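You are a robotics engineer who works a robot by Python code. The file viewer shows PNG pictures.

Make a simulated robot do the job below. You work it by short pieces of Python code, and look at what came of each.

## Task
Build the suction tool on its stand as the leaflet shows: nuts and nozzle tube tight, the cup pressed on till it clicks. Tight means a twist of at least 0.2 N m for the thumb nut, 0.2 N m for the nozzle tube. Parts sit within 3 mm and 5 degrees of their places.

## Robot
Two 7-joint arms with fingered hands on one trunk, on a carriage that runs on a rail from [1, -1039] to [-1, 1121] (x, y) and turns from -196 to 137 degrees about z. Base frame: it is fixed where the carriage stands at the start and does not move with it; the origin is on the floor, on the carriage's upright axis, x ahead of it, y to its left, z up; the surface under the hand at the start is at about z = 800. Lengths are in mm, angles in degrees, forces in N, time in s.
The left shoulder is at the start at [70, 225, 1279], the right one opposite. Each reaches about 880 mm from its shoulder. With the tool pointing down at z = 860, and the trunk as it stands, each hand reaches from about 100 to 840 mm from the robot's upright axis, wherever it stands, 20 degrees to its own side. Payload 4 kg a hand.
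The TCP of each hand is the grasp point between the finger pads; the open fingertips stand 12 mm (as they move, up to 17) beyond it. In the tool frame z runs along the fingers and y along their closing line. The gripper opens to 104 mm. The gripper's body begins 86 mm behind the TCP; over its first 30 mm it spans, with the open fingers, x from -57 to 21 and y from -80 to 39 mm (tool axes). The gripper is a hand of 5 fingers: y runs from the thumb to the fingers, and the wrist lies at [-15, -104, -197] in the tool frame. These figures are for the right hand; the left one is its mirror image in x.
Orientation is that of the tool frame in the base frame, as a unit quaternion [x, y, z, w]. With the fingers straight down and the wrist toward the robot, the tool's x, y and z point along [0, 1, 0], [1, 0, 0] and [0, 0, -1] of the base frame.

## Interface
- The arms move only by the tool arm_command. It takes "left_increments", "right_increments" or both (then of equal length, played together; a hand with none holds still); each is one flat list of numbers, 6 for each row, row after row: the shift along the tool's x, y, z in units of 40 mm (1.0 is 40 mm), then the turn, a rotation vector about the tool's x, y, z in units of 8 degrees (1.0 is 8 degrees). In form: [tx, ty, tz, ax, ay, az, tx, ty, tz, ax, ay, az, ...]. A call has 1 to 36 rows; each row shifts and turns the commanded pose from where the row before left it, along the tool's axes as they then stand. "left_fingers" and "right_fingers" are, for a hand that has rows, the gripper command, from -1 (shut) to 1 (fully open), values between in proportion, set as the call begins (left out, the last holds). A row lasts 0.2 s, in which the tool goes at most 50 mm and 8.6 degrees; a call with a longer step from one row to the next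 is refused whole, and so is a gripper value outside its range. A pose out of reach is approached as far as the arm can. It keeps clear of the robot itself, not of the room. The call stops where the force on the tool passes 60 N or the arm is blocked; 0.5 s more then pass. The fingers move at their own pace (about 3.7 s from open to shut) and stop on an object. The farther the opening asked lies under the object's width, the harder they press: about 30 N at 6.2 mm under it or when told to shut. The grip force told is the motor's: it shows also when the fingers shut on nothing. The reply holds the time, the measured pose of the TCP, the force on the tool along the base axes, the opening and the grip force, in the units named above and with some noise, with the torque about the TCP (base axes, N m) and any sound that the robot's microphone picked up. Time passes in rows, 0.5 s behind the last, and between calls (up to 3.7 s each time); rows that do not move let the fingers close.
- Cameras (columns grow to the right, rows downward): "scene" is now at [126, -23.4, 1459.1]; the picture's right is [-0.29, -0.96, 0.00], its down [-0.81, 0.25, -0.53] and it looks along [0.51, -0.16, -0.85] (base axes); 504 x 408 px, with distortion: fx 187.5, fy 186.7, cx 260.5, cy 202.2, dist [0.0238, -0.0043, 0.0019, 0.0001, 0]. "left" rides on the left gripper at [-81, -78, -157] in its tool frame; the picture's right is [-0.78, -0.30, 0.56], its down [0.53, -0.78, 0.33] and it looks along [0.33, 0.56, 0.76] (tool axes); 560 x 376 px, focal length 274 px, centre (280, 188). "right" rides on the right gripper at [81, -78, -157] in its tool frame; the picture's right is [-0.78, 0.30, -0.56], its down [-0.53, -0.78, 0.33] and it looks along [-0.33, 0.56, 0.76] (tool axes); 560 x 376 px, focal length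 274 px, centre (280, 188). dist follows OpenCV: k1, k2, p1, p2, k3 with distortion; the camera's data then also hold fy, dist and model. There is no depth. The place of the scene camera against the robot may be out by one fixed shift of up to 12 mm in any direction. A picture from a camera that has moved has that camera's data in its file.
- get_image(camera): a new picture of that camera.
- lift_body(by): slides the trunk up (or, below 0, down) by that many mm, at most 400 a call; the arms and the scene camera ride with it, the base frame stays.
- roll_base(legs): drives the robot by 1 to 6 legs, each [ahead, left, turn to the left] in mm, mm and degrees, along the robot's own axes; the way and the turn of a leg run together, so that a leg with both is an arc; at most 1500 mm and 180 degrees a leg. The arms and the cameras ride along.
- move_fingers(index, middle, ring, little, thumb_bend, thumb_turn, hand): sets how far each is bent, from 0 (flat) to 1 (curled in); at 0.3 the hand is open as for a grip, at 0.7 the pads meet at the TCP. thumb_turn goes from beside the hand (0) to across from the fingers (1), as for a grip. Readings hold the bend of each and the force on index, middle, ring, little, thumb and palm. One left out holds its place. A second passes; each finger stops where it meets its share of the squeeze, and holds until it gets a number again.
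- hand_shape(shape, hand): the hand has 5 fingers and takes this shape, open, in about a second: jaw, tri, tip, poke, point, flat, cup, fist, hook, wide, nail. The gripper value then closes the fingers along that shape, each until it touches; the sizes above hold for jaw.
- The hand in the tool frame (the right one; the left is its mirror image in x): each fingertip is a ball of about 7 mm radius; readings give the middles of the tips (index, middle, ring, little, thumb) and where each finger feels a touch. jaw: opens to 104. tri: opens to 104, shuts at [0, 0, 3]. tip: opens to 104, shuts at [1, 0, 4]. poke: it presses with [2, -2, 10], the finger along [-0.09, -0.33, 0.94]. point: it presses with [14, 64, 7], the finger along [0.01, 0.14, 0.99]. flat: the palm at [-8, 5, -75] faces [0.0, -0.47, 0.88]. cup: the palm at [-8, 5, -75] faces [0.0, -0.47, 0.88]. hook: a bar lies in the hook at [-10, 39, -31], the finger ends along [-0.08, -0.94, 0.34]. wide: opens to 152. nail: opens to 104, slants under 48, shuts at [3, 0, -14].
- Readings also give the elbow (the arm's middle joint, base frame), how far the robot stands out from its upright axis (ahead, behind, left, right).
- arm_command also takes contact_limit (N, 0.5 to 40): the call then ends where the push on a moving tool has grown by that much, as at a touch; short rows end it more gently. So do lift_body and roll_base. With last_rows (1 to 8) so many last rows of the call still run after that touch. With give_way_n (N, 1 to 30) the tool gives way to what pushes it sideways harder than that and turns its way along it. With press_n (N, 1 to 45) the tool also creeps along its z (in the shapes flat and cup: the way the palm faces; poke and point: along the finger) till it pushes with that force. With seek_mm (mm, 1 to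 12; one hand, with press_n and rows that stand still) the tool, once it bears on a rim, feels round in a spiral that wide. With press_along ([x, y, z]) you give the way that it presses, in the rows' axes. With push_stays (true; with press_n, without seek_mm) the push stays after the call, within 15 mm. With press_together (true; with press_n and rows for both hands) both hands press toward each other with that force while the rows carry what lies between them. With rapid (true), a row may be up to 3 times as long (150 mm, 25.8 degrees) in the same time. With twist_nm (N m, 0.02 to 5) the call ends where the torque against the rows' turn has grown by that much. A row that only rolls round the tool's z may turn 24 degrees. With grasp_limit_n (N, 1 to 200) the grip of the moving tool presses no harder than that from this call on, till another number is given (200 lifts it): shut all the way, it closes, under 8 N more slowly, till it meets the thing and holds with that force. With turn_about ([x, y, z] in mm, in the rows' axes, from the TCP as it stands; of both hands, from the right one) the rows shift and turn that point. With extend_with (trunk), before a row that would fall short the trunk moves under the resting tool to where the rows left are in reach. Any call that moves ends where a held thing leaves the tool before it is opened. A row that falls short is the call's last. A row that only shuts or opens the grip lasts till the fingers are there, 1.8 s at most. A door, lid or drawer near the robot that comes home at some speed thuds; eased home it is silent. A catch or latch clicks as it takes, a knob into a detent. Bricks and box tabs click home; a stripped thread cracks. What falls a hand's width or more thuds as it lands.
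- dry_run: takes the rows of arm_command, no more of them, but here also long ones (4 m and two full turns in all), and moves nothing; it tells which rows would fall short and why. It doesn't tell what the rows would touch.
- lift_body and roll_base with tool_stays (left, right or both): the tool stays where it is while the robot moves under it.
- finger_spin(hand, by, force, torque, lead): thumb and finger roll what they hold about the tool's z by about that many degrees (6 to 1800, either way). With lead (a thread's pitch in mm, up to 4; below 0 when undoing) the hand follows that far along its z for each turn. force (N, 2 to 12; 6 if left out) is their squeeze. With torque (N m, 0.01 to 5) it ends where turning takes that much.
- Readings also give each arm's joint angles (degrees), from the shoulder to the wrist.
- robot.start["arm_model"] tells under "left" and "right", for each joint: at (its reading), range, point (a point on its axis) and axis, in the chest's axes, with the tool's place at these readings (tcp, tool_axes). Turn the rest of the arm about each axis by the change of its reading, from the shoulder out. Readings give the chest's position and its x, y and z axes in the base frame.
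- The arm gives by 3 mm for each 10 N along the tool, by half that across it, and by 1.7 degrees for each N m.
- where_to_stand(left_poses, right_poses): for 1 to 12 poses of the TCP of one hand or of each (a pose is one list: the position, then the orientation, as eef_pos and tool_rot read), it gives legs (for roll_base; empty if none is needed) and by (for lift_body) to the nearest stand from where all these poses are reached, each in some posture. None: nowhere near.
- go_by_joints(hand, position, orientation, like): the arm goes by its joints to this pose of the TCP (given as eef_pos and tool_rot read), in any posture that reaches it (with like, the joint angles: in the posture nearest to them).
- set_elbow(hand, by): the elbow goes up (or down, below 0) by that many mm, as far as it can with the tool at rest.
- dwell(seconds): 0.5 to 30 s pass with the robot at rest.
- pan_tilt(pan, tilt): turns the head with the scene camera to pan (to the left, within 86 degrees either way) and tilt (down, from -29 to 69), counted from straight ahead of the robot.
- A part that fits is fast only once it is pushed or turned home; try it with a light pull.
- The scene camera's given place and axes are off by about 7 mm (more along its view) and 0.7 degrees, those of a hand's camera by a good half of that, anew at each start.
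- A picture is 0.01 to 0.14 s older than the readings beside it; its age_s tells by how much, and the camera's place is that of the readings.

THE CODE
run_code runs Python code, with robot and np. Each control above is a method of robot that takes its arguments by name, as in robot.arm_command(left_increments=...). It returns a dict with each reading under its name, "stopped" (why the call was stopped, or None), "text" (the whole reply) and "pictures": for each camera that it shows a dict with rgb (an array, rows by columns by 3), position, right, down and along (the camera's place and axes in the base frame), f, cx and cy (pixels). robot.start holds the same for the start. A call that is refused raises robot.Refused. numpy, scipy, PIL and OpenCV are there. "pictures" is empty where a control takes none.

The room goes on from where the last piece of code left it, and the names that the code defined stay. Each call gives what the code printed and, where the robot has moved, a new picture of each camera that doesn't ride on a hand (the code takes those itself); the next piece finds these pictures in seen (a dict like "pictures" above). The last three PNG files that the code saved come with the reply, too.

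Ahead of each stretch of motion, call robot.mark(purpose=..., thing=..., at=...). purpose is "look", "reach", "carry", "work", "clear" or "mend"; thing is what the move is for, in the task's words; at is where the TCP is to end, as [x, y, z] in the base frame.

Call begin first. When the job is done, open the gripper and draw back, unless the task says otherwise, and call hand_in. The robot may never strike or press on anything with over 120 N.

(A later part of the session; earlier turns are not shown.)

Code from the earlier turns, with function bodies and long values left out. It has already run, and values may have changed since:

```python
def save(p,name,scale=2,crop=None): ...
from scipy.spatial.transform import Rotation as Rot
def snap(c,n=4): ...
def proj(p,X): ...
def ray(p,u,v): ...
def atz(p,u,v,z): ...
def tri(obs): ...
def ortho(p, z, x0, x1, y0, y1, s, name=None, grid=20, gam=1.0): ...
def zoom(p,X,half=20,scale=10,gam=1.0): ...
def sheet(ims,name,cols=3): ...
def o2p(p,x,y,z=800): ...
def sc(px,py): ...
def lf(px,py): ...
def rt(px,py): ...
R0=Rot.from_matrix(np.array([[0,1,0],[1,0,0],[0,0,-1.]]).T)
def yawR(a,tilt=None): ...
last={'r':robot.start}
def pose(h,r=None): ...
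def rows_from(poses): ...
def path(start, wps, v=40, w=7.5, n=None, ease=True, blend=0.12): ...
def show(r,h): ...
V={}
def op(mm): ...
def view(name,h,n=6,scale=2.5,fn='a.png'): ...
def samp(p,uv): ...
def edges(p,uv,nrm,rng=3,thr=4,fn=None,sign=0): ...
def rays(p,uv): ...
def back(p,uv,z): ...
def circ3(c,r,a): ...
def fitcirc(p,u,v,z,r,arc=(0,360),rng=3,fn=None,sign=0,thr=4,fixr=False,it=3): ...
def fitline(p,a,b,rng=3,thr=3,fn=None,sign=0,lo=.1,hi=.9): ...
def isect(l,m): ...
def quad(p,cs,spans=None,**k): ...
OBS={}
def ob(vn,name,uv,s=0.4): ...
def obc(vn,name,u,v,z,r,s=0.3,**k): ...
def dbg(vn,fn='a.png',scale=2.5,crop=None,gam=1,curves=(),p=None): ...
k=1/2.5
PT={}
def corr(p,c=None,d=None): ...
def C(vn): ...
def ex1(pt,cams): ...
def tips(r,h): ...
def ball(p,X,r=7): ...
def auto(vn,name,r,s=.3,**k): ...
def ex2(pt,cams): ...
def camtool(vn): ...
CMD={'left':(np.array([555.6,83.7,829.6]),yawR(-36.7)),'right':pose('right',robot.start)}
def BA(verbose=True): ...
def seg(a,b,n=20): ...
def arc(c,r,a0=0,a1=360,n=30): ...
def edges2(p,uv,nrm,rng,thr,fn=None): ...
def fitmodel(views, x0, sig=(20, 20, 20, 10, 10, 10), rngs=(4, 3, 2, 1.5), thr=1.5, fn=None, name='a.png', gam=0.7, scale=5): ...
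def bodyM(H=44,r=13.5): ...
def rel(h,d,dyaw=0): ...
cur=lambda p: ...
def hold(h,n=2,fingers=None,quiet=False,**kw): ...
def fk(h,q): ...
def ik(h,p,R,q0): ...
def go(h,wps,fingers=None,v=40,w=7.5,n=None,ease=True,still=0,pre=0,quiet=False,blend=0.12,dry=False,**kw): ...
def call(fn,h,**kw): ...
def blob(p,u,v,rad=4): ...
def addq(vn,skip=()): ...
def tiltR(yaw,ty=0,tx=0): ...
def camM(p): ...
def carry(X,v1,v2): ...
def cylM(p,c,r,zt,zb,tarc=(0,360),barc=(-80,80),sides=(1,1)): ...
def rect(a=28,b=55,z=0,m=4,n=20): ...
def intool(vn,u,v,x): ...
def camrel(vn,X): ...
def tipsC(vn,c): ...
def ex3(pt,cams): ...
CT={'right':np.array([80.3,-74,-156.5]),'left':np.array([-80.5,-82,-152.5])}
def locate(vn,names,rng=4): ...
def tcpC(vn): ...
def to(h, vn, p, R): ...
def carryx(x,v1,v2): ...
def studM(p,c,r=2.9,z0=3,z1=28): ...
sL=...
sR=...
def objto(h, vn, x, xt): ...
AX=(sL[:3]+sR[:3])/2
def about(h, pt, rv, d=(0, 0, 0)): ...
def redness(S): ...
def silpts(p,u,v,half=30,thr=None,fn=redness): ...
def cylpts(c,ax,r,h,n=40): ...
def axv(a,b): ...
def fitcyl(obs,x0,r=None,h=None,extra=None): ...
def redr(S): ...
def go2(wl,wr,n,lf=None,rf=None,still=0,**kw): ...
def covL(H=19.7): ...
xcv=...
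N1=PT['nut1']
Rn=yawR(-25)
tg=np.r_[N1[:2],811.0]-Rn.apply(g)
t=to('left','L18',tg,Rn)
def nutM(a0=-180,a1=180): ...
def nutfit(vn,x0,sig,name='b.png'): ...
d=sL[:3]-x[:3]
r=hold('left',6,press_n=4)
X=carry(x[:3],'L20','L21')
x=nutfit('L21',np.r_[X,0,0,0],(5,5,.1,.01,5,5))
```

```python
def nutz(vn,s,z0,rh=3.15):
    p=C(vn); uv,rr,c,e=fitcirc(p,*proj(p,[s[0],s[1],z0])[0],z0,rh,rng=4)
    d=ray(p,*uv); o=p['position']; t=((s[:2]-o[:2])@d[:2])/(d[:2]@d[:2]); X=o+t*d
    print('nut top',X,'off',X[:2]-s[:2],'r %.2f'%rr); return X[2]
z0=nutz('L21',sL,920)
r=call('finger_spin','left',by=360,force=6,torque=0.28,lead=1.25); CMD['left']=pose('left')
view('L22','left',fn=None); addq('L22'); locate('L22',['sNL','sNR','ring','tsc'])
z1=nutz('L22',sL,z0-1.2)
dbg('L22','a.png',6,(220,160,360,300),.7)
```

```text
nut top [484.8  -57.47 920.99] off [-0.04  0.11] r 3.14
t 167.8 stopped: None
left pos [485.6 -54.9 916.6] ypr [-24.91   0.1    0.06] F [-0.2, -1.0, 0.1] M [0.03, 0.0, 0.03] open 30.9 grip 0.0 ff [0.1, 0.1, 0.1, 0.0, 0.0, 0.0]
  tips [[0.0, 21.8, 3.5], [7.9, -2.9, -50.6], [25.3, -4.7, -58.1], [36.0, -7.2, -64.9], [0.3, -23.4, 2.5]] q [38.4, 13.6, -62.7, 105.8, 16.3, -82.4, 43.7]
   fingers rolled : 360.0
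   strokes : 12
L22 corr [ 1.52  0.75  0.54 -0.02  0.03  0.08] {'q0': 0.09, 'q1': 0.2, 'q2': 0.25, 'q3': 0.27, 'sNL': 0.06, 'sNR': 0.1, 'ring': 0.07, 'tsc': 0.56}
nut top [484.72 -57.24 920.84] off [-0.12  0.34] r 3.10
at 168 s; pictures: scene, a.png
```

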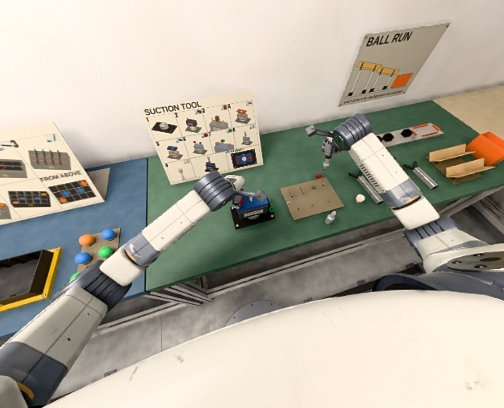

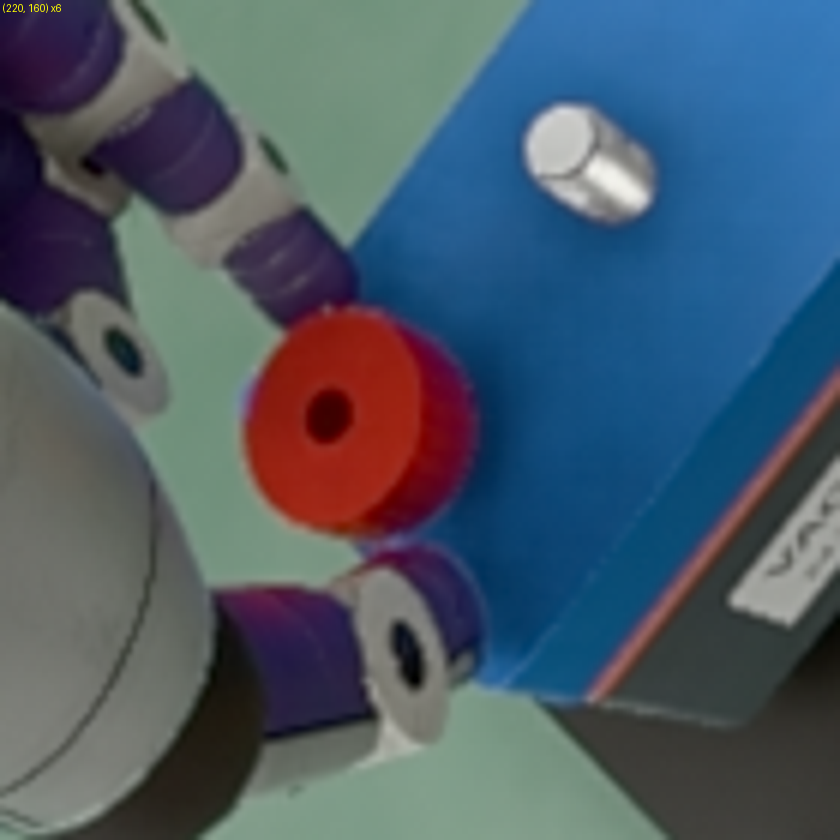

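```python
covT=[seg([28,-51,0],[28,15,0]),seg([-24,-55,0],[24,-55,0]),seg([-28,-51,0],[-28,50,0]),seg([-28,-51,-69.3],[-28,50,-69.3])]
for v in ('L20','L21','L22'):
    xx=fitmodel([(C(v),covT[:3])],[*xcv[:2],899.2,xcv[3],0,0],sig=(9,9,.01,3,.01,.01),name='b.png',scale=4)
    xb_=fitmodel([(C(v),covT[3:])],[*xcv[:2],899.2,xcv[3],0,0],sig=(9,.01,.01,3,.01,.01),name=None)
    print(v,fitcirc(C(v),*proj(C(v),[485,-98,916])[0],916,3.6)[1:3],tcpC(v)[0])
sheet([dbg(v,None,7,(245,190,325,280),.6) for v in('L21','L22')],'a.png')
```

```text
fit [485.34 -98.3  899.2    0.73  -0.     0.  ] +- [0.05 0.06 0.01 0.09 0.01 0.01] med 0.11 60
fit [485.32 -97.76 899.2    0.48   0.    -0.  ] +- [0.08 0.01 0.01 0.13 0.01 0.01] med 0.13 20
L20 (np.float64(4.187691669063345), array([484.74, -98.09, 916.  ])) [483.57 -57.26 929.07]
fit [485.41 -98.1  899.2    0.59  -0.    -0.  ] +- [0.05 0.05 0.01 0.09 0.01 0.01] med 0.12 60
fit [485.36 -97.76 899.2    0.36  -0.    -0.  ] +- [0.07 0.01 0.01 0.13 0.01 0.01] med 0.13 20
L21 (np.float64(4.153372668435736), array([484.86, -97.81, 916.  ])) [485.14 -57.26 918.79]
fit [485.37 -97.59 899.2   -0.85  -0.    -0.  ] +- [0.06 0.05 0.01 0.11 0.01 0.01] med 0.12 59
fit [485.36 -97.76 899.2   -0.97  -0.     0.  ] +- [0.07 0.01 0.01 0.12 0.01 0.01] med 0.13 20
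L22 (np.float64(4.126730863278392), array([484.83, -97.29, 916.  ])) [485.49 -56.4  916.07]
at 168 s; pictures: b.png, a.png
```

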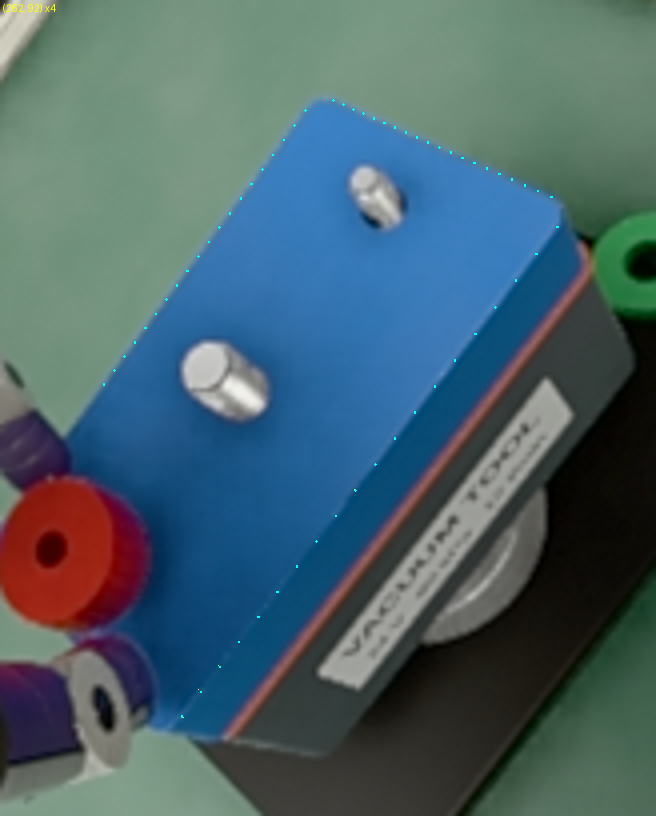

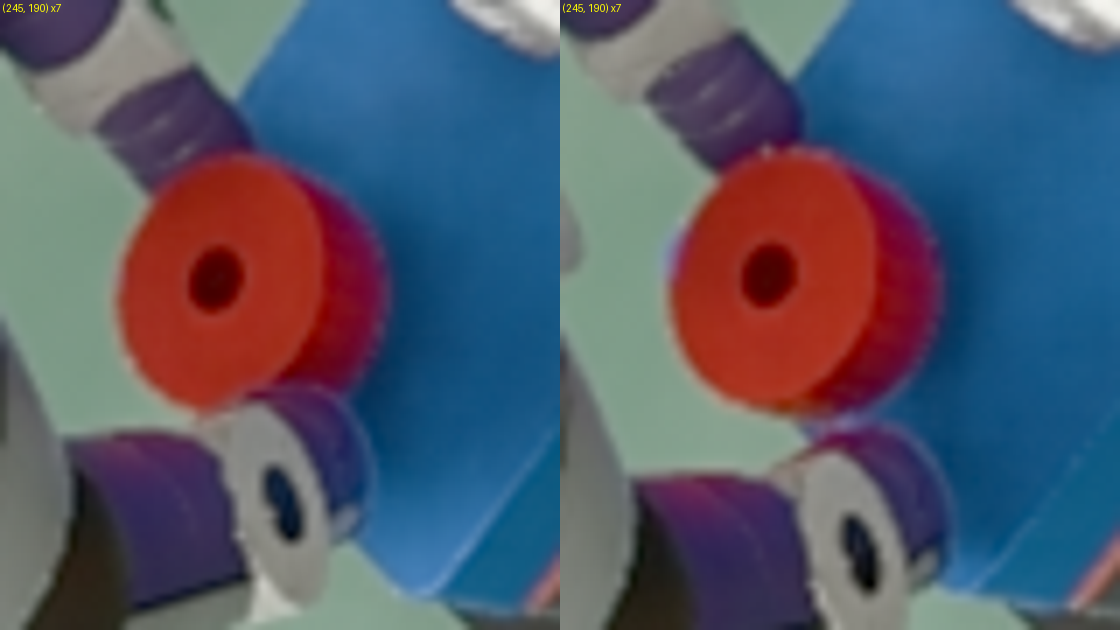

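```python
def cover(vn,m=None,name=None):
    xx=fitmodel([(C(vn),m or covT[:3])],[*xcv[:2],899.2,-.3,0,0],sig=(9,9,.01,3,.01,.01),name=name,scale=4)
    u=Rot.from_euler('z',xx[3],degrees=True).apply([0,40.85,0]); c=xx[:3]+[-.15,-.2,0]
    return c+u,c,c-u
r=call('finger_spin','left',by=900,force=6,torque=0.3,lead=1.25); CMD['left']=pose('left')
view('L23','left',fn=None); addq('L23'); locate('L23',['sNL','sNR','ring','tsc'])
z1=nutz('L23',cover('L23')[0],916)
print(tcpC('L23')[0])
dbg('L23','a.png',5,(220,160,360,300),.7)
```

```text
t 264.2 stopped: the twist at the wrist rose to the torque asked for
left pos [485.4 -55.3 916. ] ypr [-25.58  -0.29  -0.18] F [0.1, 0.6, -0.8] M [-0.04, -0.04, 0.03] open 44.2 grip 0.0 ff [0.0, 0.0, 0.0, 0.0, 0.1, 0.0]
  tips [[0.1, 28.1, 4.2], [8.6, -3.7, -47.2], [25.1, -6.8, -55.7], [35.9, -7.6, -61.7], [0.0, -30.0, 2.8]] q [35.8, 12.8, -59.8, 106.2, 15.0, -82.4, 40.2]
   fingers rolled : 875.0
   strokes : 23
L23 corr [-0.98 -0.03 -0.52  0.01  0.03 -0.09] {'q0': 0.11, 'q1': 0.25, 'q2': 0.18, 'q3': 0.19, 'sNL': 0.04, 'sNR': 0.14, 'ring': 0.05, 'tsc': 0.08}
fit [484.91 -97.59 899.2   -1.28  -0.    -0.  ] +- [0.05 0.05 0.01 0.1  0.01 0.01] med 0.12 60
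nut top [485.71 -57.07 917.  ] off [ 0.04 -0.12] r 3.13
[484.94 -55.75 915.3 ]
at 264 s; pictures: scene, a.png
```

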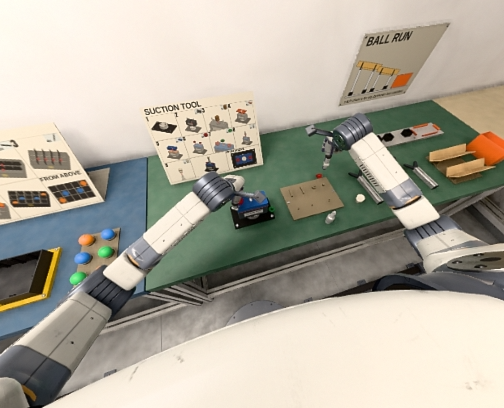

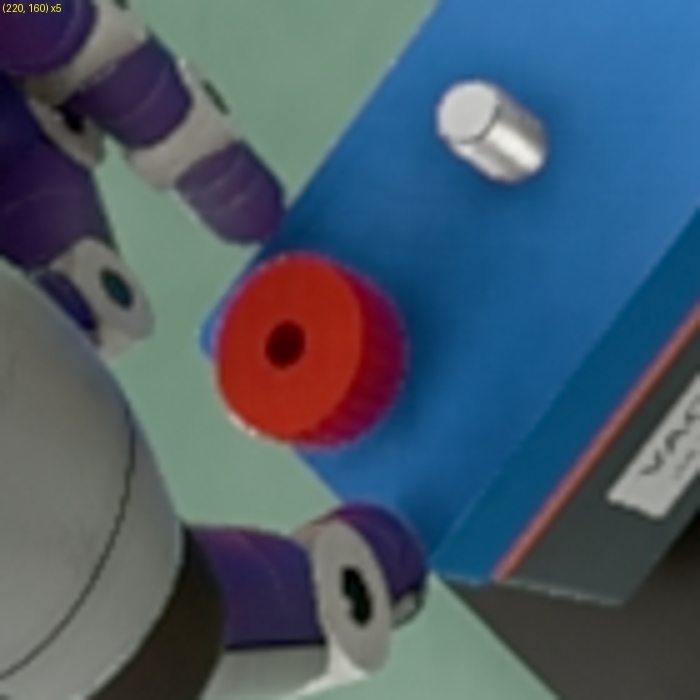

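```python
for v in ('L20','L21','L22','L23'):
    p=C(v)
    xb_=fitmodel([(p,[seg([-28,-51,-47.3],[-28,50,-47.3],40),seg([-28,-35,-12],[-28,35,-12],2)])],[*AX[:2],877.3,0,0,0],sig=(9,.01,.01,3,.01,.01),name=None)
    u,v_=proj(p,[*sR[:2],910.5])[0]
    uv,rr,c,e=fitcirc(p,u,v_,910.5,2.5,rng=2)
    print(v,c,rr,'left stud',c+Rot.from_euler('z',xb_[3],degrees=True).apply([0,81.7,0]))
    if v!='L20': nutz(v,c+Rot.from_euler('z',xb_[3],degrees=True).apply([0,81.7,0]),{'L21':921,'L22':920,'L23':917}[v])
sheet([zoom(C(v),[*sR[:2],906],14,14,.8) for v in('L20','L21','L22','L23')],'a.png',4)
view('S3','scene',fn=None); save(V['S3'],'b.png',8,(200,150,320,250))
```

```text
fit [485.26 -98.42 877.3    0.53  -0.     0.  ] +- [0.05 0.01 0.01 0.09 0.01 0.01] med 0.15 42
L20 [ 485.9  -139.51  910.5 ] 2.187402028340252 left stud [485.14 -57.81 910.5 ]
fit [485.31 -98.42 877.3    0.37  -0.    -0.  ] +- [0.05 0.01 0.01 0.09 0.01 0.01] med 0.15 42
L21 [ 485.93 -139.45  910.5 ] 2.057746507622813 left stud [485.4  -57.75 910.5 ]
nut top [485.25 -57.31 920.37] off [-0.16  0.44] r 3.12
fit [485.27 -98.42 877.3   -0.95  -0.     0.  ] +- [0.05 0.01 0.01 0.09 0.01 0.01] med 0.13 41
L22 [ 484.91 -138.85  910.5 ] 2.1019808351993228 left stud [486.26 -57.16 910.5 ]
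nut top [486.11 -56.74 918.92] off [-0.15  0.42] r 3.09
fit [485.21 -98.42 877.3   -1.1   -0.     0.  ] +- [0.05 0.01 0.01 0.09 0.01 0.01] med 0.12 42
L23 [ 484.67 -139.05  910.5 ] 2.158655870953754 left stud [486.25 -57.37 910.5 ]
nut top [486.11 -56.95 916.45] off [-0.14  0.42] r 3.11
at 264 s; pictures: a.png, b.png
```

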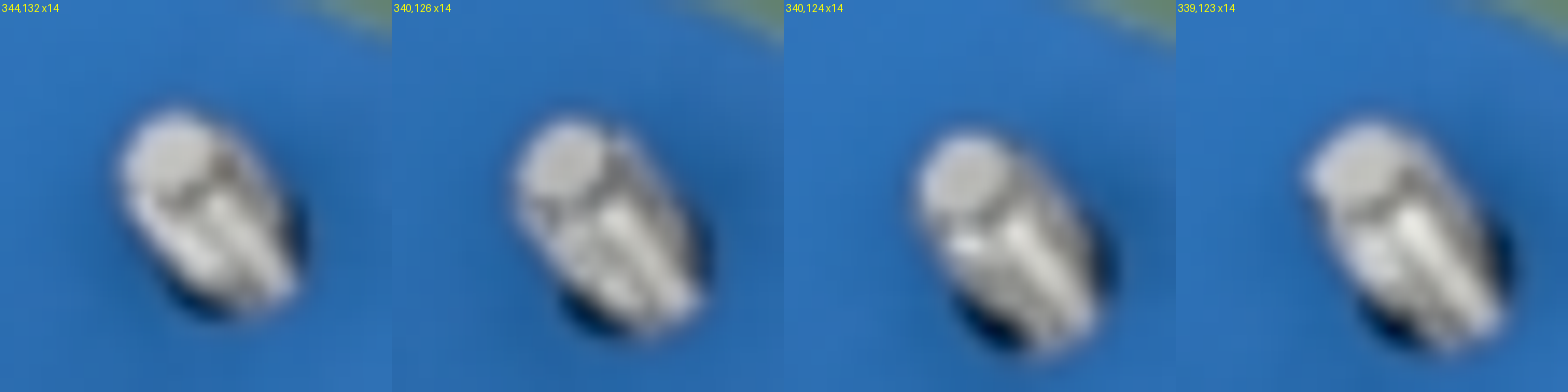

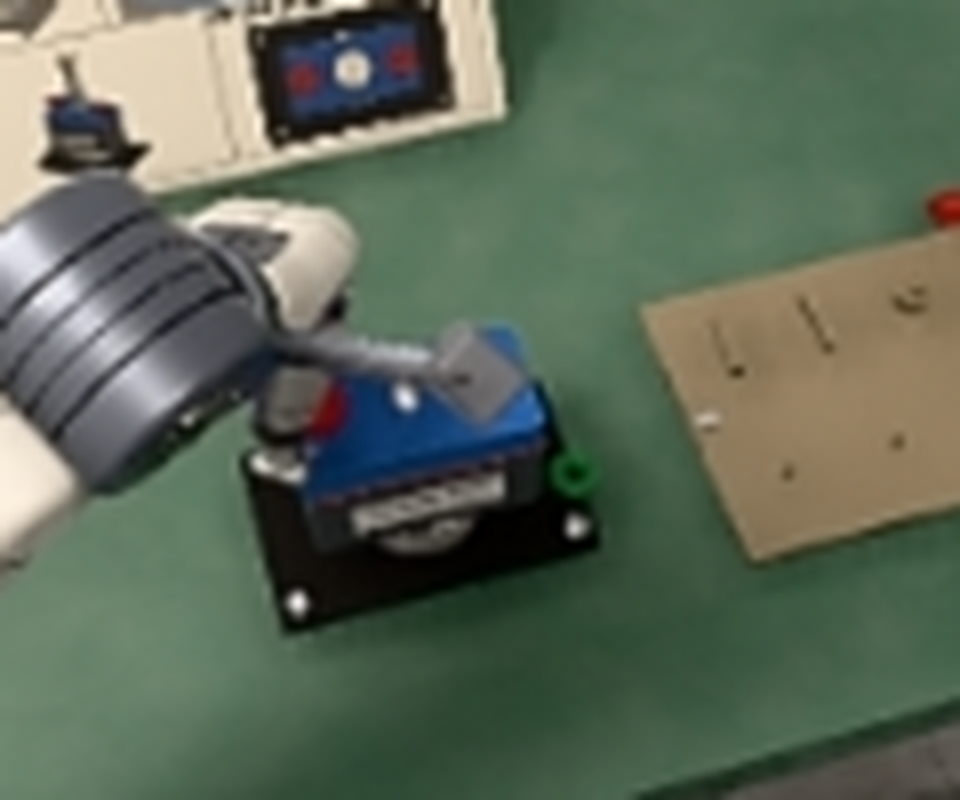

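```python
r=hold('left',2,fingers=-1,grasp_limit_n=28)
y0=(pose('left')[1]*R0.inv()).as_euler('ZYX',degrees=True)[0]
r=robot.arm_command(left_increments=[0,0,0,0,0,2/8]*18,twist_nm=0.28); last['r']=r; show(r,'left'); CMD['left']=pose('left')
view('L24','left',fn=None); dbg('L24','a.png',5,(220,160,360,300),.7)
```

```text
t 266.6 stopped: None
left pos [486.3 -54.1 915. ] ypr [-25.58  -0.26  -0.03] F [1.0, 2.6, -0.2] M [0.03, -0.05, 0.07] open 20.6 grip 28.0 ff [24.1, 0.1, 0.0, 0.0, 24.5, 0.0]
  tips [[0.4, 16.7, 3.4], [7.4, -3.9, -55.0], [24.5, -6.9, -63.1], [35.9, -7.8, -68.4], [-1.5, -16.2, 1.6]] q [35.8, 12.9, -59.8, 106.2, 14.9, -82.4, 40.1]
   left_mean force : [0.41, 0.56, 0.07]
   left_touch : [[-1.1, 14.1, 3.0], None, None, None, [-1.1, -10.4, 1.6]]
   right_mean force : [0.05, 0.17, -0.11]
   left joints allow a turn about the tool's z of : [210.0, -60.0]
t 271.4 stopped: stopped in row 14 (left hand): the torque grew by the amount asked; the commanded pose is now the measured one
left pos [485.7 -55.  916.4] ypr [-51.1   -0.51   0.06] F [-0.1, -0.9, 0.6] M [0.03, -0.01, 0.29] open 20.1 grip 28.2 ff [28.3, 0.0, 0.1, 0.0, 27.6, 0.0]
  tips [[-0.2, 18.3, 3.7], [8.7, -1.4, -58.2], [25.3, -3.8, -65.9], [36.6, -5.7, -71.4], [-3.4, -15.9, 2.0]] q [40.6, 18.2, -60.5, 103.4, 35.8, -70.0, 15.1]
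   left_touch : [[-1.3, 14.0, 3.1], None, None, None, [-1.7, -11.3, 1.2]]
   left joints allow a turn about the tool's z of : [180.0, -90.0]
   stopped in row 14 (left hand) : the torque grew by the amount asked; the commanded pose is now the measured one
at 271 s; pictures: scene, a.png
```

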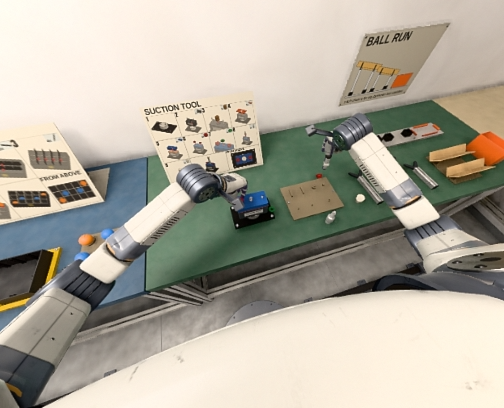

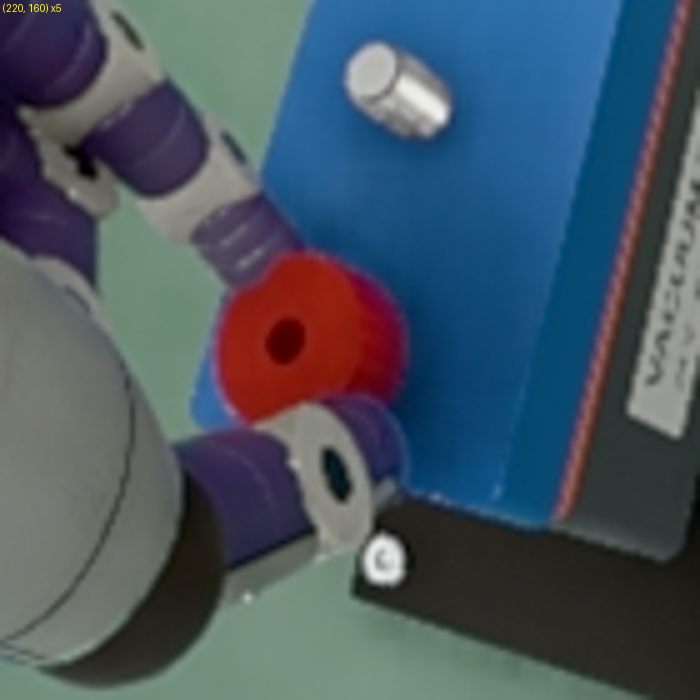

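```python
robot.mark(purpose='clear',thing='near thumb nut',at=[505,105,885])
r=go('left',[rel('left',[0,0,30]),([492,0,950],tiltR(-66,0,-6)),([505,105,885],tiltR(-85,0,-15))],fingers=op(60),pre=1,v=30)
view('L25','left')
view('R38','right',fn=None)
p=C('R38')
o=[(C('R0'),silpts(V['R0'],213,195,thr=.22,fn=redr)),(C('R2'),silpts(V['R2'],362,353,half=20,thr=.25,fn=redr)),(C('R38'),silpts(V['R38'],224,248,half=20,thr=.25,fn=redr))]
n2=fitcyl(o,[575,-432,811,0,35,12.5,16],12.9,11)
print(tri([(C('R2'),340+303/12,331+238/12),(C('R37'),202+275/12,226+213/12),(C('R0'),193+21.7,175+16.6)]))
ax=axv(*n2[3:5]); top=n2[:3]+5.5*ax; print(top)
e=Rot.from_rotvec(np.radians([*n2[3:5],0])).as_euler('ZYX',degrees=True)
xn=fitmodel([(C('R2'),[arc([0,0,0],3.15),arc([0,0,0],12.7,-100,100)]),(C('R38'),[arc([0,0,0],3.15),arc([0,0,0],12.7,-110,80)]),(C('R0'),[arc([0,0,0],12.7,-100,70)])],[*top,*e],sig=(5,5,5,.01,5,5),rngs=(2,1.5),scale=9,name='b.png')
print(Rot.from_euler('ZYX',xn[3:],degrees=True).apply([0,0,1]))
```

```text
t 274.9 stopped: None
left pos [507.  104.7 884.1] ypr [-85.86 -15.07   0.15] F [0.0, 0.0, -0.1] M [-0.01, -0.02, -0.01] open 61.6 grip 0.2 ff [0.1, 0.0, 0.0, 0.0, 0.0, 0.0]
  tips [[-0.7, 36.9, 4.4], [8.2, -4.2, -46.9], [24.4, -7.5, -54.7], [35.7, -8.4, -61.7], [-0.6, -38.6, 3.1]] q [35.4, 38.9, -48.4, 88.8, 95.9, -59.9, -64.3]
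   left joints allow a turn about the tool's z of : [140.0, -150.0]
  err [ 2.  -0.3 -0.9] [-0.05 -0.15 -0.82]
cyl [ 575.38 -432.61  810.45   -6.37   35.48   12.5    16.  ] axis [0.58 0.1  0.81] med 0.27036543528129187
(array([ 579.68, -430.57,  818.  ]), [array([0.1, 0.5]), array([-0.5, -0.5]), array([0.2, 0.1])])
[ 578.57 -432.04  814.89]
fit [ 579.01 -431.12  817.75   -2.34   44.03   -1.08] +- [0.09 0.17 0.25 0.01 0.65 0.52] med 0.17 150
[ 0.7  -0.01  0.72]
at 275 s; pictures: scene, a.png, b.png
```

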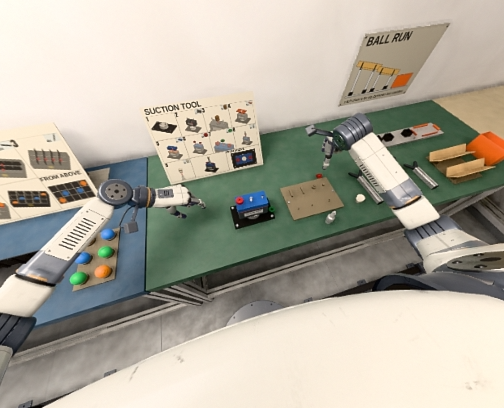

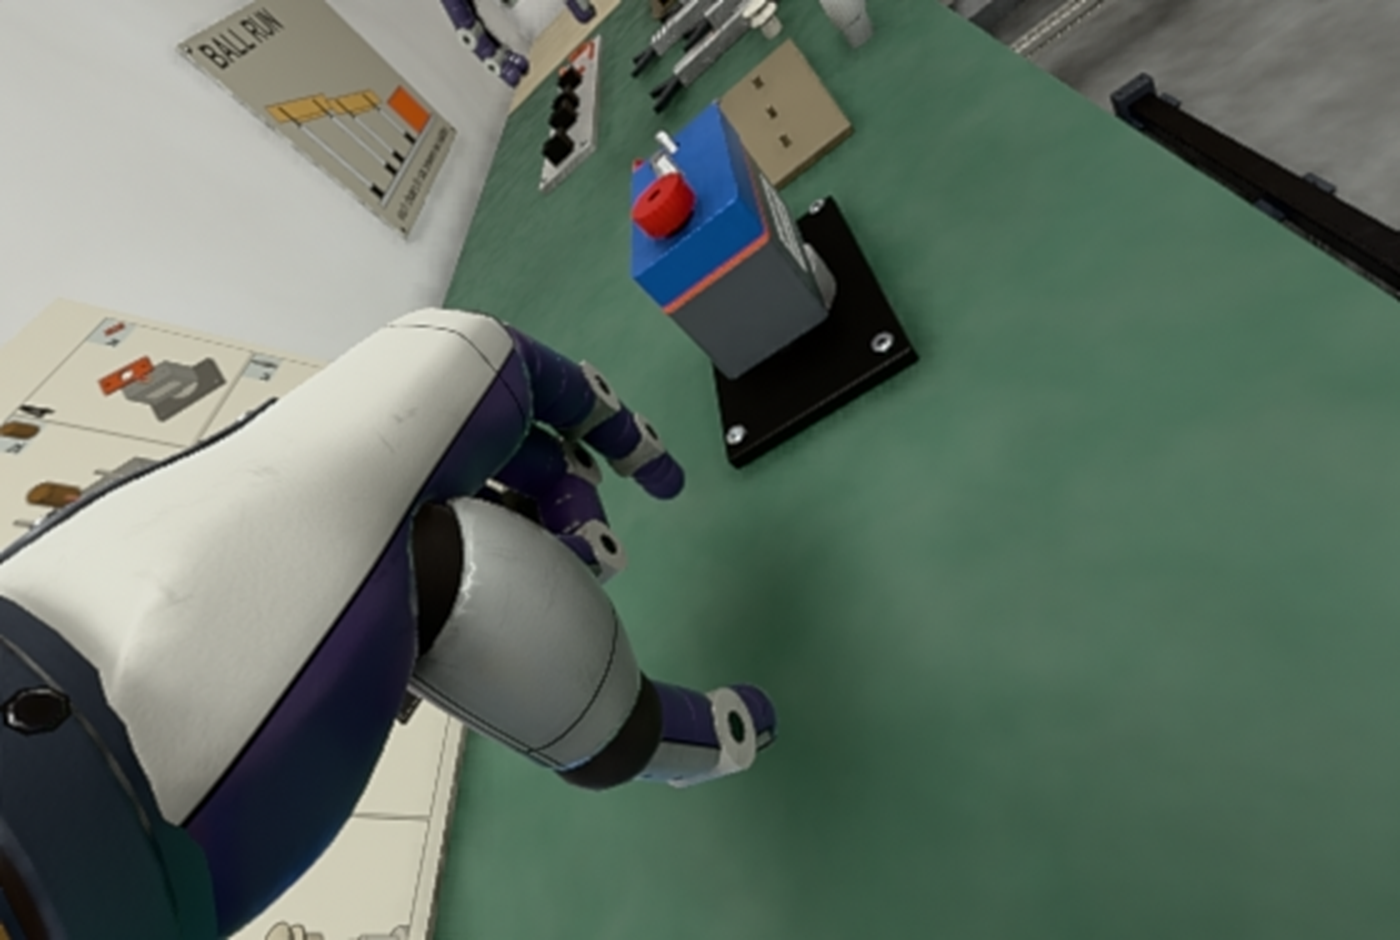

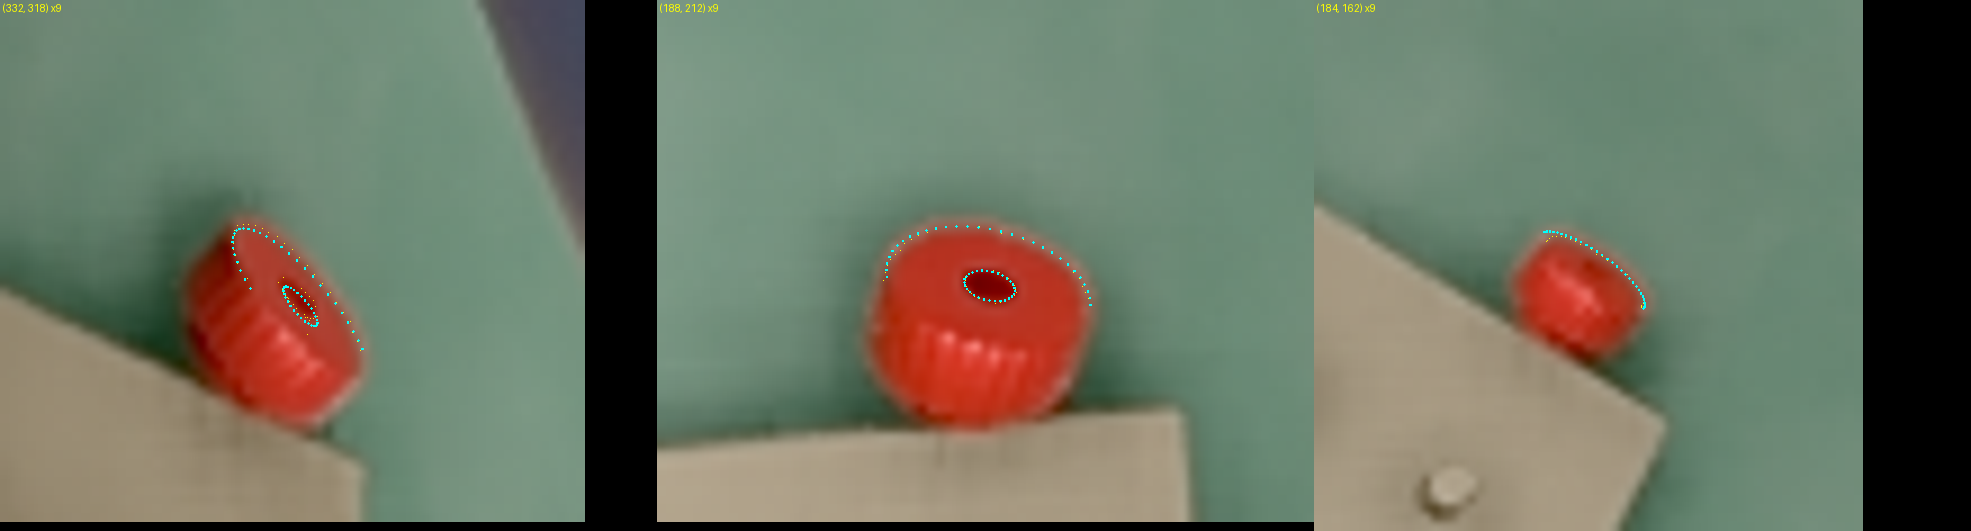

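```python
locate('L25',['sNL','sFL','sNR'])
g=np.array([0.1,-1.2,3.7]); hc=np.array([575.7,-431.3,812.6])
for tl in (20,25,30):
    Rn=tiltR(-86,-tl); tg=hc-Rn.apply(g); print(Rn.apply([0,0,1]))
    go('right',[(tg-Rn.apply([0,0,35]),Rn),(tg,Rn)],dry=True)
```

```text
L25 corr [-0.12 -0.09  0.5  -0.03 -0.   -0.02] {'sFL': 0.05, 'sNR': 0.07}
[-0.34 -0.02 -0.94]
11 every row is in reach
right fingertips at the last pose, as now bent (base frame): [[586.0, -478.0, 810.0], [570.0, -479.0, 816.0], [570.0, -427.0, 877.0], [562.0, -425.0, 886.0], [571.0, -387.0, 814.0]]
[-0.42 -0.03 -0.91]
11 every row is in reach
right fingertips at the last pose, as now bent (base frame): [[586.0, -478.0, 809.0], [570.0, -479.0, 816.0], [576.0, -426.0, 877.0], [568.0, -425.0, 887.0], [571.0, -387.0, 814.0]]
[-0.5  -0.03 -0.87]
12 every row is in reach
right fingertips at the last pose, as now bent (base frame): [[586.0, -478.0, 809.0], [571.0, -479.0, 817.0], [582.0, -426.0, 877.0], [575.0, -424.0, 887.0], [572.0, -387.0, 814.0]]
at 275 s; pictures: scene
```

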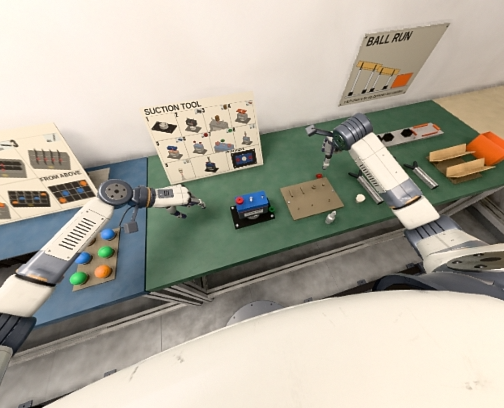

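```python
q0=np.array(last['r']['right_joint angles'])
for tl in (25,30,35,42):
    Rn=tiltR(-86,-tl); tg=hc-Rn.apply(g); print(tl,ik('right',tg,Rn,q0))
Rn=tiltR(-86,-28); tg=hc-Rn.apply(g)
robot.mark(purpose='reach',thing='far thumb nut',at=list(tg))
r=call('hand_shape','right',shape='tip')
r=go('right',[(tg+[0,0,28],Rn)],fingers=op(40),still=1)
view('R39','right')
```

```text
25 (array([ 48.7 ,  17.4 , -28.36,  35.15,  -6.15, -99.38,  79.  ]), np.float64(0.005530499285214319), array([ 328.34, -317.67, 1077.98]))
30 (array([ 56.65,  13.04, -31.92,  17.44,  -5.43, -94.5 ,  77.37]), np.float64(0.018520266633345273), array([ 358.86, -291.48, 1111.53]))
35 (array([ 61.24,  10.4 , -40.73,   6.98,   1.52, -91.8 ,  75.86]), np.float64(7.987711780715699), array([ 373.36, -273.58, 1131.98]))
42 (array([ 61.66,  10.52, -55.25,   6.96,  14.49, -94.86,  73.26]), np.float64(21.155416991406128), array([ 373.11, -271.01, 1130.65]))
t 275.8 stopped: None
right pos [ 558.5 -411.   945.2] ypr [-30.41  -0.37   0.18] F [0.0, -1.0, 0.5] M [-0.02, 0.01, 0.01] open 103.3 grip 0.0 ff [0.1, 0.0, 0.0, 0.0, 0.0, 0.0]
  tips [[-0.3, 57.6, 3.4], [-8.9, -4.0, -43.1], [-24.7, -7.2, -54.7], [-36.1, -9.1, -60.9], [0.0, -60.2, 2.1]] q [17.5, 42.9, -10.8, 104.1, 20.3, -83.7, 45.6]
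t 278.5 stopped: None
right pos [ 575.  -433.   845.3] ypr [-86.36   0.06 -27.43] F [0.9, -0.8, -0.9] M [0.02, 0.02, 0.0] open 41.2 grip 0.1 ff [0.0, 0.0, 0.0, 0.0, 0.1, 0.0]
  tips [[0.2, 26.6, 3.2], [-9.4, -4.6, -47.2], [-24.7, -7.2, -54.7], [-36.1, -9.6, -62.3], [0.5, -28.2, 3.0]] q [49.3, 17.3, -24.8, 38.0, -10.0, -104.6, 74.8]
   right joints allow a turn about the tool's z of : [10.0, -130.0]
  err [-2.43 -0.62  1.39] [ 0.1  -0.56 -0.36]
at 278 s; pictures: scene, a.png
```

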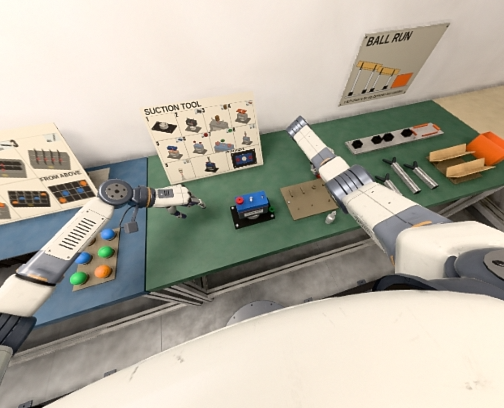

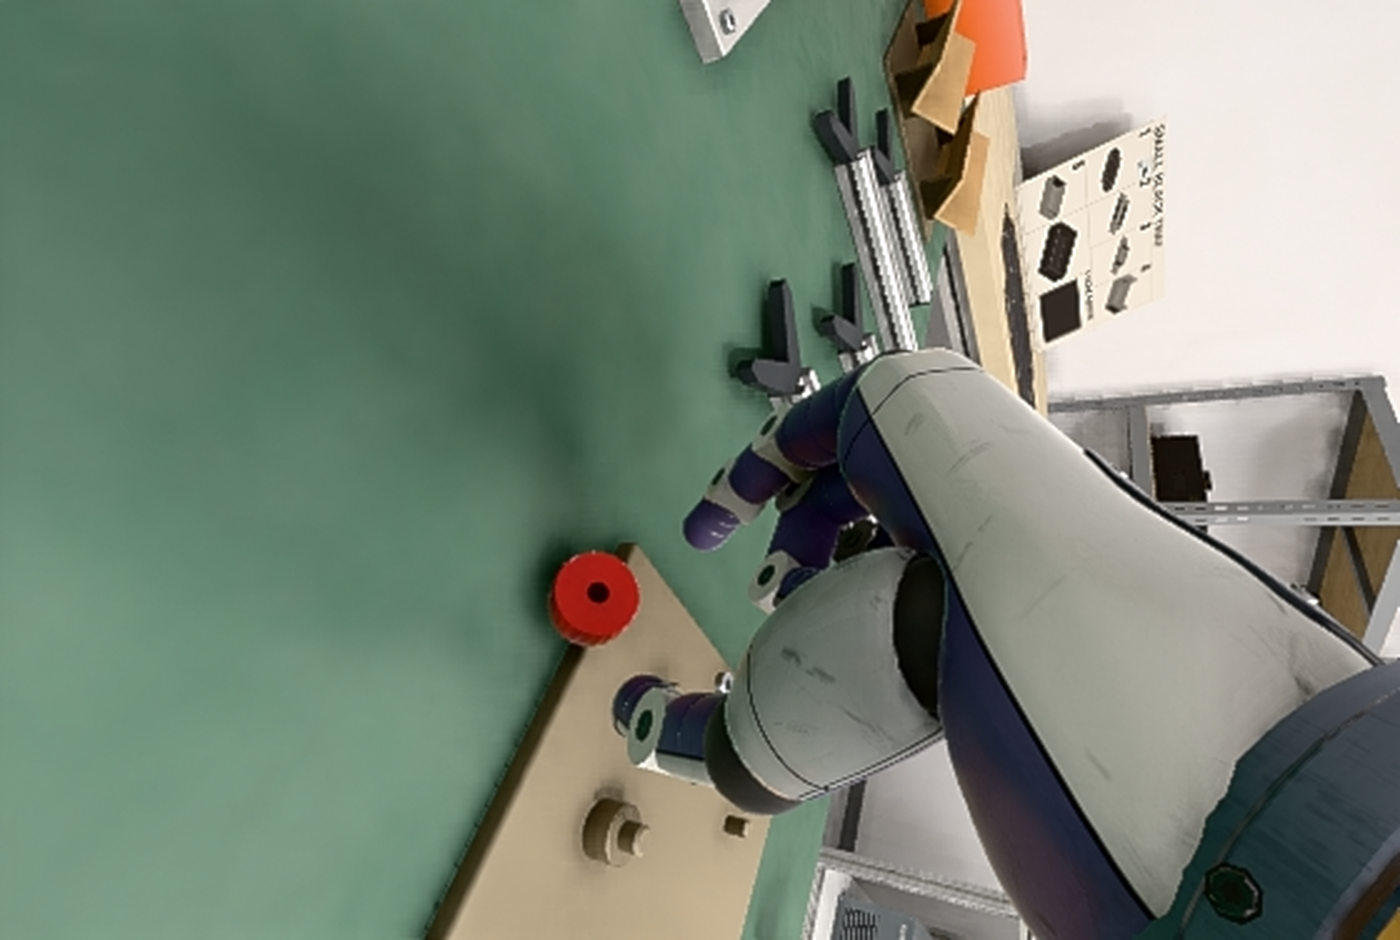

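```python
ob('R39','trc',(635*k,543*k),.7);ob('R38','trc',(615*k,645*k),.7);ob('R0','trc',(558*k,521*k),.7);ob('R2','trc',(930*k,923*k),.7)
ob('R39','nut2',(598.5*k,593*k));ob('R38','nut2',(188+(990-657)/9,212+286/9));ob('R2','nut2',(340+303/12,331+238/12))
ob('R39','pegA',(641*k,838*k),.7);ob('R38','pegA',(458*k,761*k),.7);ob('R0','pegA',(442*k,502*k),.7)
for key in [q for q in OBS if q[0] in('R19','R20','R21','R23','R24','R25','R26','R32','R12','R13','L5','L21','L22','L16','R34')]: del OBS[key]
BA(['nut2','trc','pegA','pk2','ring','nut1'])
top=PT['nut2']
xn=fitmodel([(C('R2'),[arc([0,0,0],3.15),arc([0,0,0],12.7,-100,100)]),(C('R38'),[arc([0,0,0],3.15),arc([0,0,0],12.7,-110,80),arc([0,0,-10.7],12.7,110,220,14)]),(C('R39'),[arc([0,0,0],3.15),arc([0,0,0],12.7),arc([0,0,-10.7],12.7,-10,110,14)])],[*top,0,41,-3],sig=(1,1,1,.01,5,5),rngs=(2,1.5),scale=9,name='b.png')
ax=Rot.from_euler('ZYX',xn[3:],degrees=True).apply([0,0,1]); print(ax,np.degrees(np.arccos(ax[2])),np.degrees(np.arctan2(ax[1],ax[0])))
pp,RR=pose('right'); print(tcpC('R39')[0],pp)
```

```text
cost 145.72272638430604 n 257
left [ 3.67  5.55  1.74  0.02 -0.1   0.01] +- [0.47 0.44 0.5  0.06 0.06 0.06]
right [ 0.3  -2.11  3.48 -0.08  0.3  -0.3 ] +- [0.41 0.5  0.46 0.08 0.06 0.07]
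scene [-3.03 -3.58  2.92  0.16  0.1  -0.22] +- [3.96 4.53 2.08 0.35 0.3  0.16]
nut1 [463.98  22.23 815.84] +- [0.34 0.36 0.42] {'L1': 0.1, 'L12': 0.1, 'L15': 0.1, 'L18': 0.2, 'L2': 0.1, 'L3': 0.0, 'L4': 0.1, 'L6': 0.1, 'L8': 0.2, 'L9': 0.1, 'R11': 0.1, 'R14': 0.0, 'R15': 0.2, 'R28': 0.1, 'R33': 0.1, 'R35': 0.2, 'R36': 0.1, 'S0': 0.1}
nut2 [ 579.78 -430.71  817.88] +- [0.55 0.73 0.96] {'R2': 0.2, 'R38': 0.2, 'R39': 0.2}
pegA [ 524.81 -382.82  823.79] +- [0.72 0.64 1.08] {'R0': 0.5, 'R38': 0.4, 'R39': 0.5}
pk2 [485.04 -98.38 877.31] +- [0.32 0.34 0.24] {'L6': 0.2, 'L7': 0.0, 'R11': 0.3, 'R2': 0.1, 'R6': 0.1}
ring [ 473.05 -175.92  814.99] +- [0.33 0.33 0.49] {'L15': 0.1, 'L17': 0.1, 'L20': 0.1, 'L23': 0.1, 'L4': 0.1, 'L6': 0.1, 'L7': 0.1, 'R0': 0.1, 'R15': 0.1, 'R28': 0.1, 'R29': 0.0, 'R30': 0.0, 'R31': 0.1, 'S0': 0.1}
trc [ 564.08 -460.61  807.56] +- [0.68 0.88 1.12] {'R0': 0.3, 'R2': 0.5, 'R38': 0.4, 'R39': 0.1}
fit [ 579.63 -430.92  817.58   -0.     43.01    0.91] +- [0.05 0.06 0.07 0.01 0.46 0.4 ] med 0.13 208
[ 0.68 -0.02  0.73] 43.01859512518924 -1.3338447104898987
[ 574.71 -431.33  844.58] [ 575.  -433.   845.3]
at 278 s; pictures: none, as the robot has not moved
```

```python
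hc=xn[:3]-5.3*ax; Rn=tiltR(-90,-26); tg=hc-Rn.apply(g); t=to('right','R39',tg,Rn)
go('right',[t],dry=True)
r=go('right',[(t[0]+[0,0,14],t[1]),t],v=7,contact_limit=4)
view('R40','right',fn=None)
nM=[arc([0,0,0],3.15),arc([0,0,0],12.7),arc([0,0,-10.7],12.7,-10,110,14)]
x=fitmodel([(C('R40'),nM)],xn,sig=(1,1,1,.01,1,1),rngs=(3,2,1.5),name=None)
tp=tipsC('R40',CT['right'])[[0,4]]; Rx=Rot.from_euler('ZYX',x[3:],degrees=True)
print('tips in nut frame',Rx.inv().apply(tp-x[:3]), 'by readings',Rx.inv().apply(tips(r,'right')[[0,4]]-xn[:3]))
dbg('R40','a.png',6,(210,170,330,320),.7,[ball(C('R40'),X,6) for X in tp])
```

```text
3 every row is in reach
right fingertips at the last pose, as now bent (base frame): [[578.0, -461.0, 813.0], [592.0, -430.0, 863.0], [581.0, -427.0, 877.0], [574.0, -425.0, 888.0], [578.0, -406.0, 814.0]]
t 280.2 stopped: None
right pos [ 578.9 -433.5  817. ] ypr [-89.72  -0.17 -26.49] F [-1.2, -0.3, 0.0] M [0.01, -0.01, 0.08] open 41.2 grip 0.1 ff [0.0, 0.0, 0.1, 0.0, 0.0, 0.1]
  tips [[0.2, 26.6, 3.2], [-9.4, -4.6, -47.2], [-24.7, -7.2, -54.7], [-36.1, -9.6, -62.3], [0.5, -28.2, 3.0]] q [54.0, 13.9, -24.3, 23.1, -10.7, -96.7, 80.1]
   right joints allow a turn about the tool's z of : [0.0, -130.0]
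  err [-1.37 -0.41  0.6 ] [-0.1  -0.08 -0.08]
fit [ 579.38 -433.3   816.33   -0.     42.02    1.16] +- [0.42 0.22 0.33 0.01 0.62 0.6 ] med 0.13 74
tips in nut frame [[ -0.11 -26.9   -1.32]
 [  0.04  27.89  -2.45]] by readings [[  0.94 -29.26  -3.21]
 [  1.08  25.53  -4.34]]
at 280 s; pictures: scene, a.png
```

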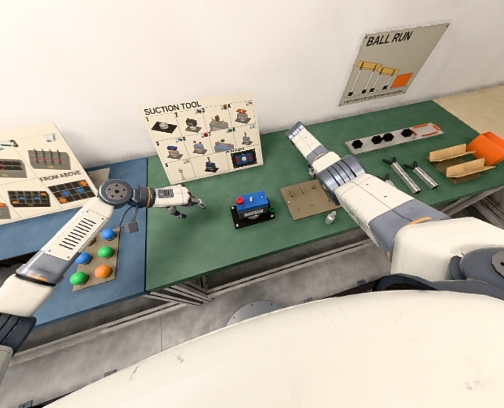

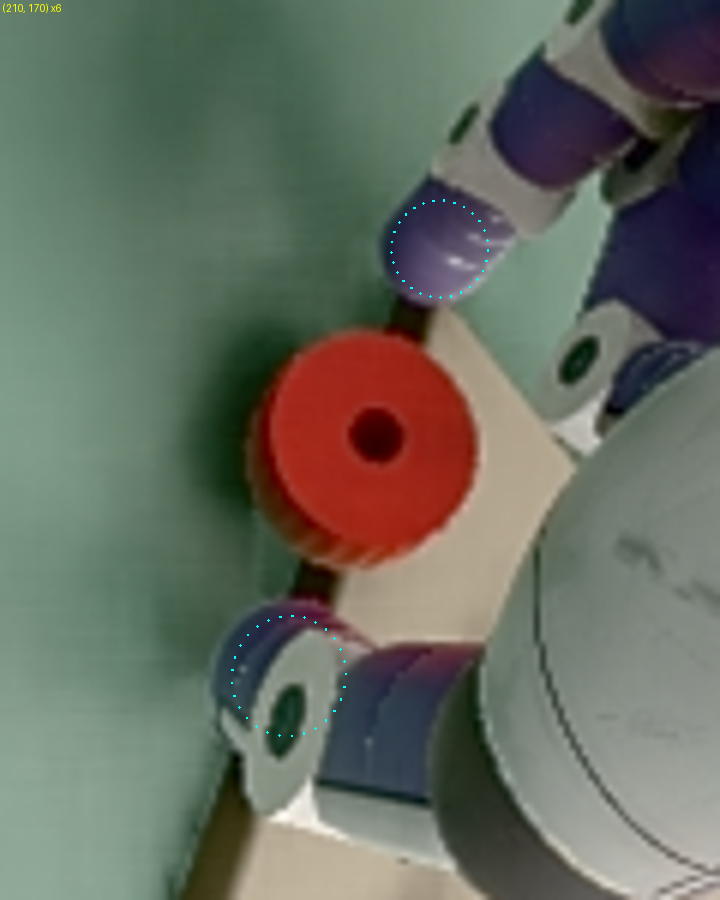

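```python
r=go('right',[rel('right',-2.6*ax)],n=2,ease=False,contact_limit=4)
r=hold('right',2,fingers=-1,grasp_limit_n=7)
view('R41','right',fn=None)
x=fitmodel([(C('R41'),nM[:2])],xn+[0,-1.5,0,0,0,0],sig=(1,2,1,.01,1,1),rngs=(4,3,2,1.5),name=None)
Rx=Rot.from_euler('ZYX',x[3:],degrees=True)
print('tips in nut frame',Rx.inv().apply(tipsC('R41',CT['right'])[[0,4]]-x[:3]), 'by readings',Rx.inv().apply(tips(r,'right')[[0,4]]-xn[:3]))
if r['right_opening']>14:
    robot.mark(purpose='carry',thing='far thumb nut',at=[484.5,-139,930])
    r=go('right',[rel('right',[0,0,16])],v=6)
view('R42','right',fn=None)
sheet([dbg(v,None,6,(220,180,330,310),.7) for v in('R41','R42')],'a.png')
```

```text
t 281.1 stopped: None
right pos [ 578.  -433.9  816. ] ypr [-89.72  -0.17 -26.49] F [-0.3, 0.0, -0.2] M [0.01, -0.02, -0.01] open 41.2 grip 0.0 ff [0.0, 0.0, 0.0, 0.0, 0.0, 0.0]
  tips [[0.2, 26.6, 3.2], [-9.4, -4.6, -47.2], [-24.7, -7.2, -54.7], [-36.1, -9.6, -62.3], [0.5, -28.2, 3.0]] q [53.7, 14.0, -24.2, 23.5, -10.7, -96.8, 80.2]
   right joints allow a turn about the tool's z of : [0.0, -130.0]
  err [-0.49 -0.85  1.5 ] [-0.1  -0.08 -0.08]
t 283.1 stopped: None
right pos [ 578.1 -434.   816.1] ypr [-89.72  -0.17 -26.49] F [0.2, -0.2, 0.8] M [-0.03, -0.01, 0.01] open 23.1 grip 6.8 ff [6.1, 0.1, 0.0, 0.1, 6.2, 0.0]
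  tips [[-0.3, 17.4, 3.1], [-8.4, -3.6, -54.4], [-25.7, -7.3, -61.4], [-35.9, -8.4, -68.2], [-0.3, -17.6, 3.0]] q [53.7, 14.0, -24.2, 23.5, -10.7, -96.8, 80.2]
   left_mean force : [0.1, 0.13, 0.04]
   right_mean force : [-0.01, 0.06, 0.03]
   right_touch : [[-0.3, 12.7, 2.7], None, None, None, [-0.1, -11.8, 3.6]]
   right joints allow a turn about the tool's z of : [0.0, -130.0]
fit [ 579.77 -435.19  816.56   -0.     41.78    1.92] +- [0.54 0.3  0.41 0.01 0.78 0.76] med 0.11 60
tips in nut frame [[  0.16 -16.32  -3.93]
 [  0.08  18.65  -5.2 ]] by readings [[  0.4  -20.65  -4.4 ]
 [  0.32  14.33  -5.67]]
t 284.6 stopped: None
right pos [ 577.5 -432.4  831.5] ypr [-89.72  -0.17 -26.35] F [0.0, 0.5, 0.9] M [0.0, 0.01, 0.0] open 22.2 grip 6.8 ff [5.9, 0.0, 0.0, 0.1, 5.9, 0.0]
  tips [[-0.4, 18.3, 4.0], [-7.8, -2.5, -59.6], [-25.8, -3.9, -64.8], [-36.1, -5.2, -71.1], [-0.3, -17.6, 3.0]] q [51.4, 15.7, -23.8, 31.2, -10.4, -101.6, 78.7]
   right_touch : [[0.3, 13.4, 3.5], None, None, None, [0.2, -12.9, 3.3]]
   right joints allow a turn about the tool's z of : [0.0, -130.0]
  err [-0.99  0.65  1.  ] [-0.1  -0.22 -0.08]
at 285 s; pictures: scene, a.png
```

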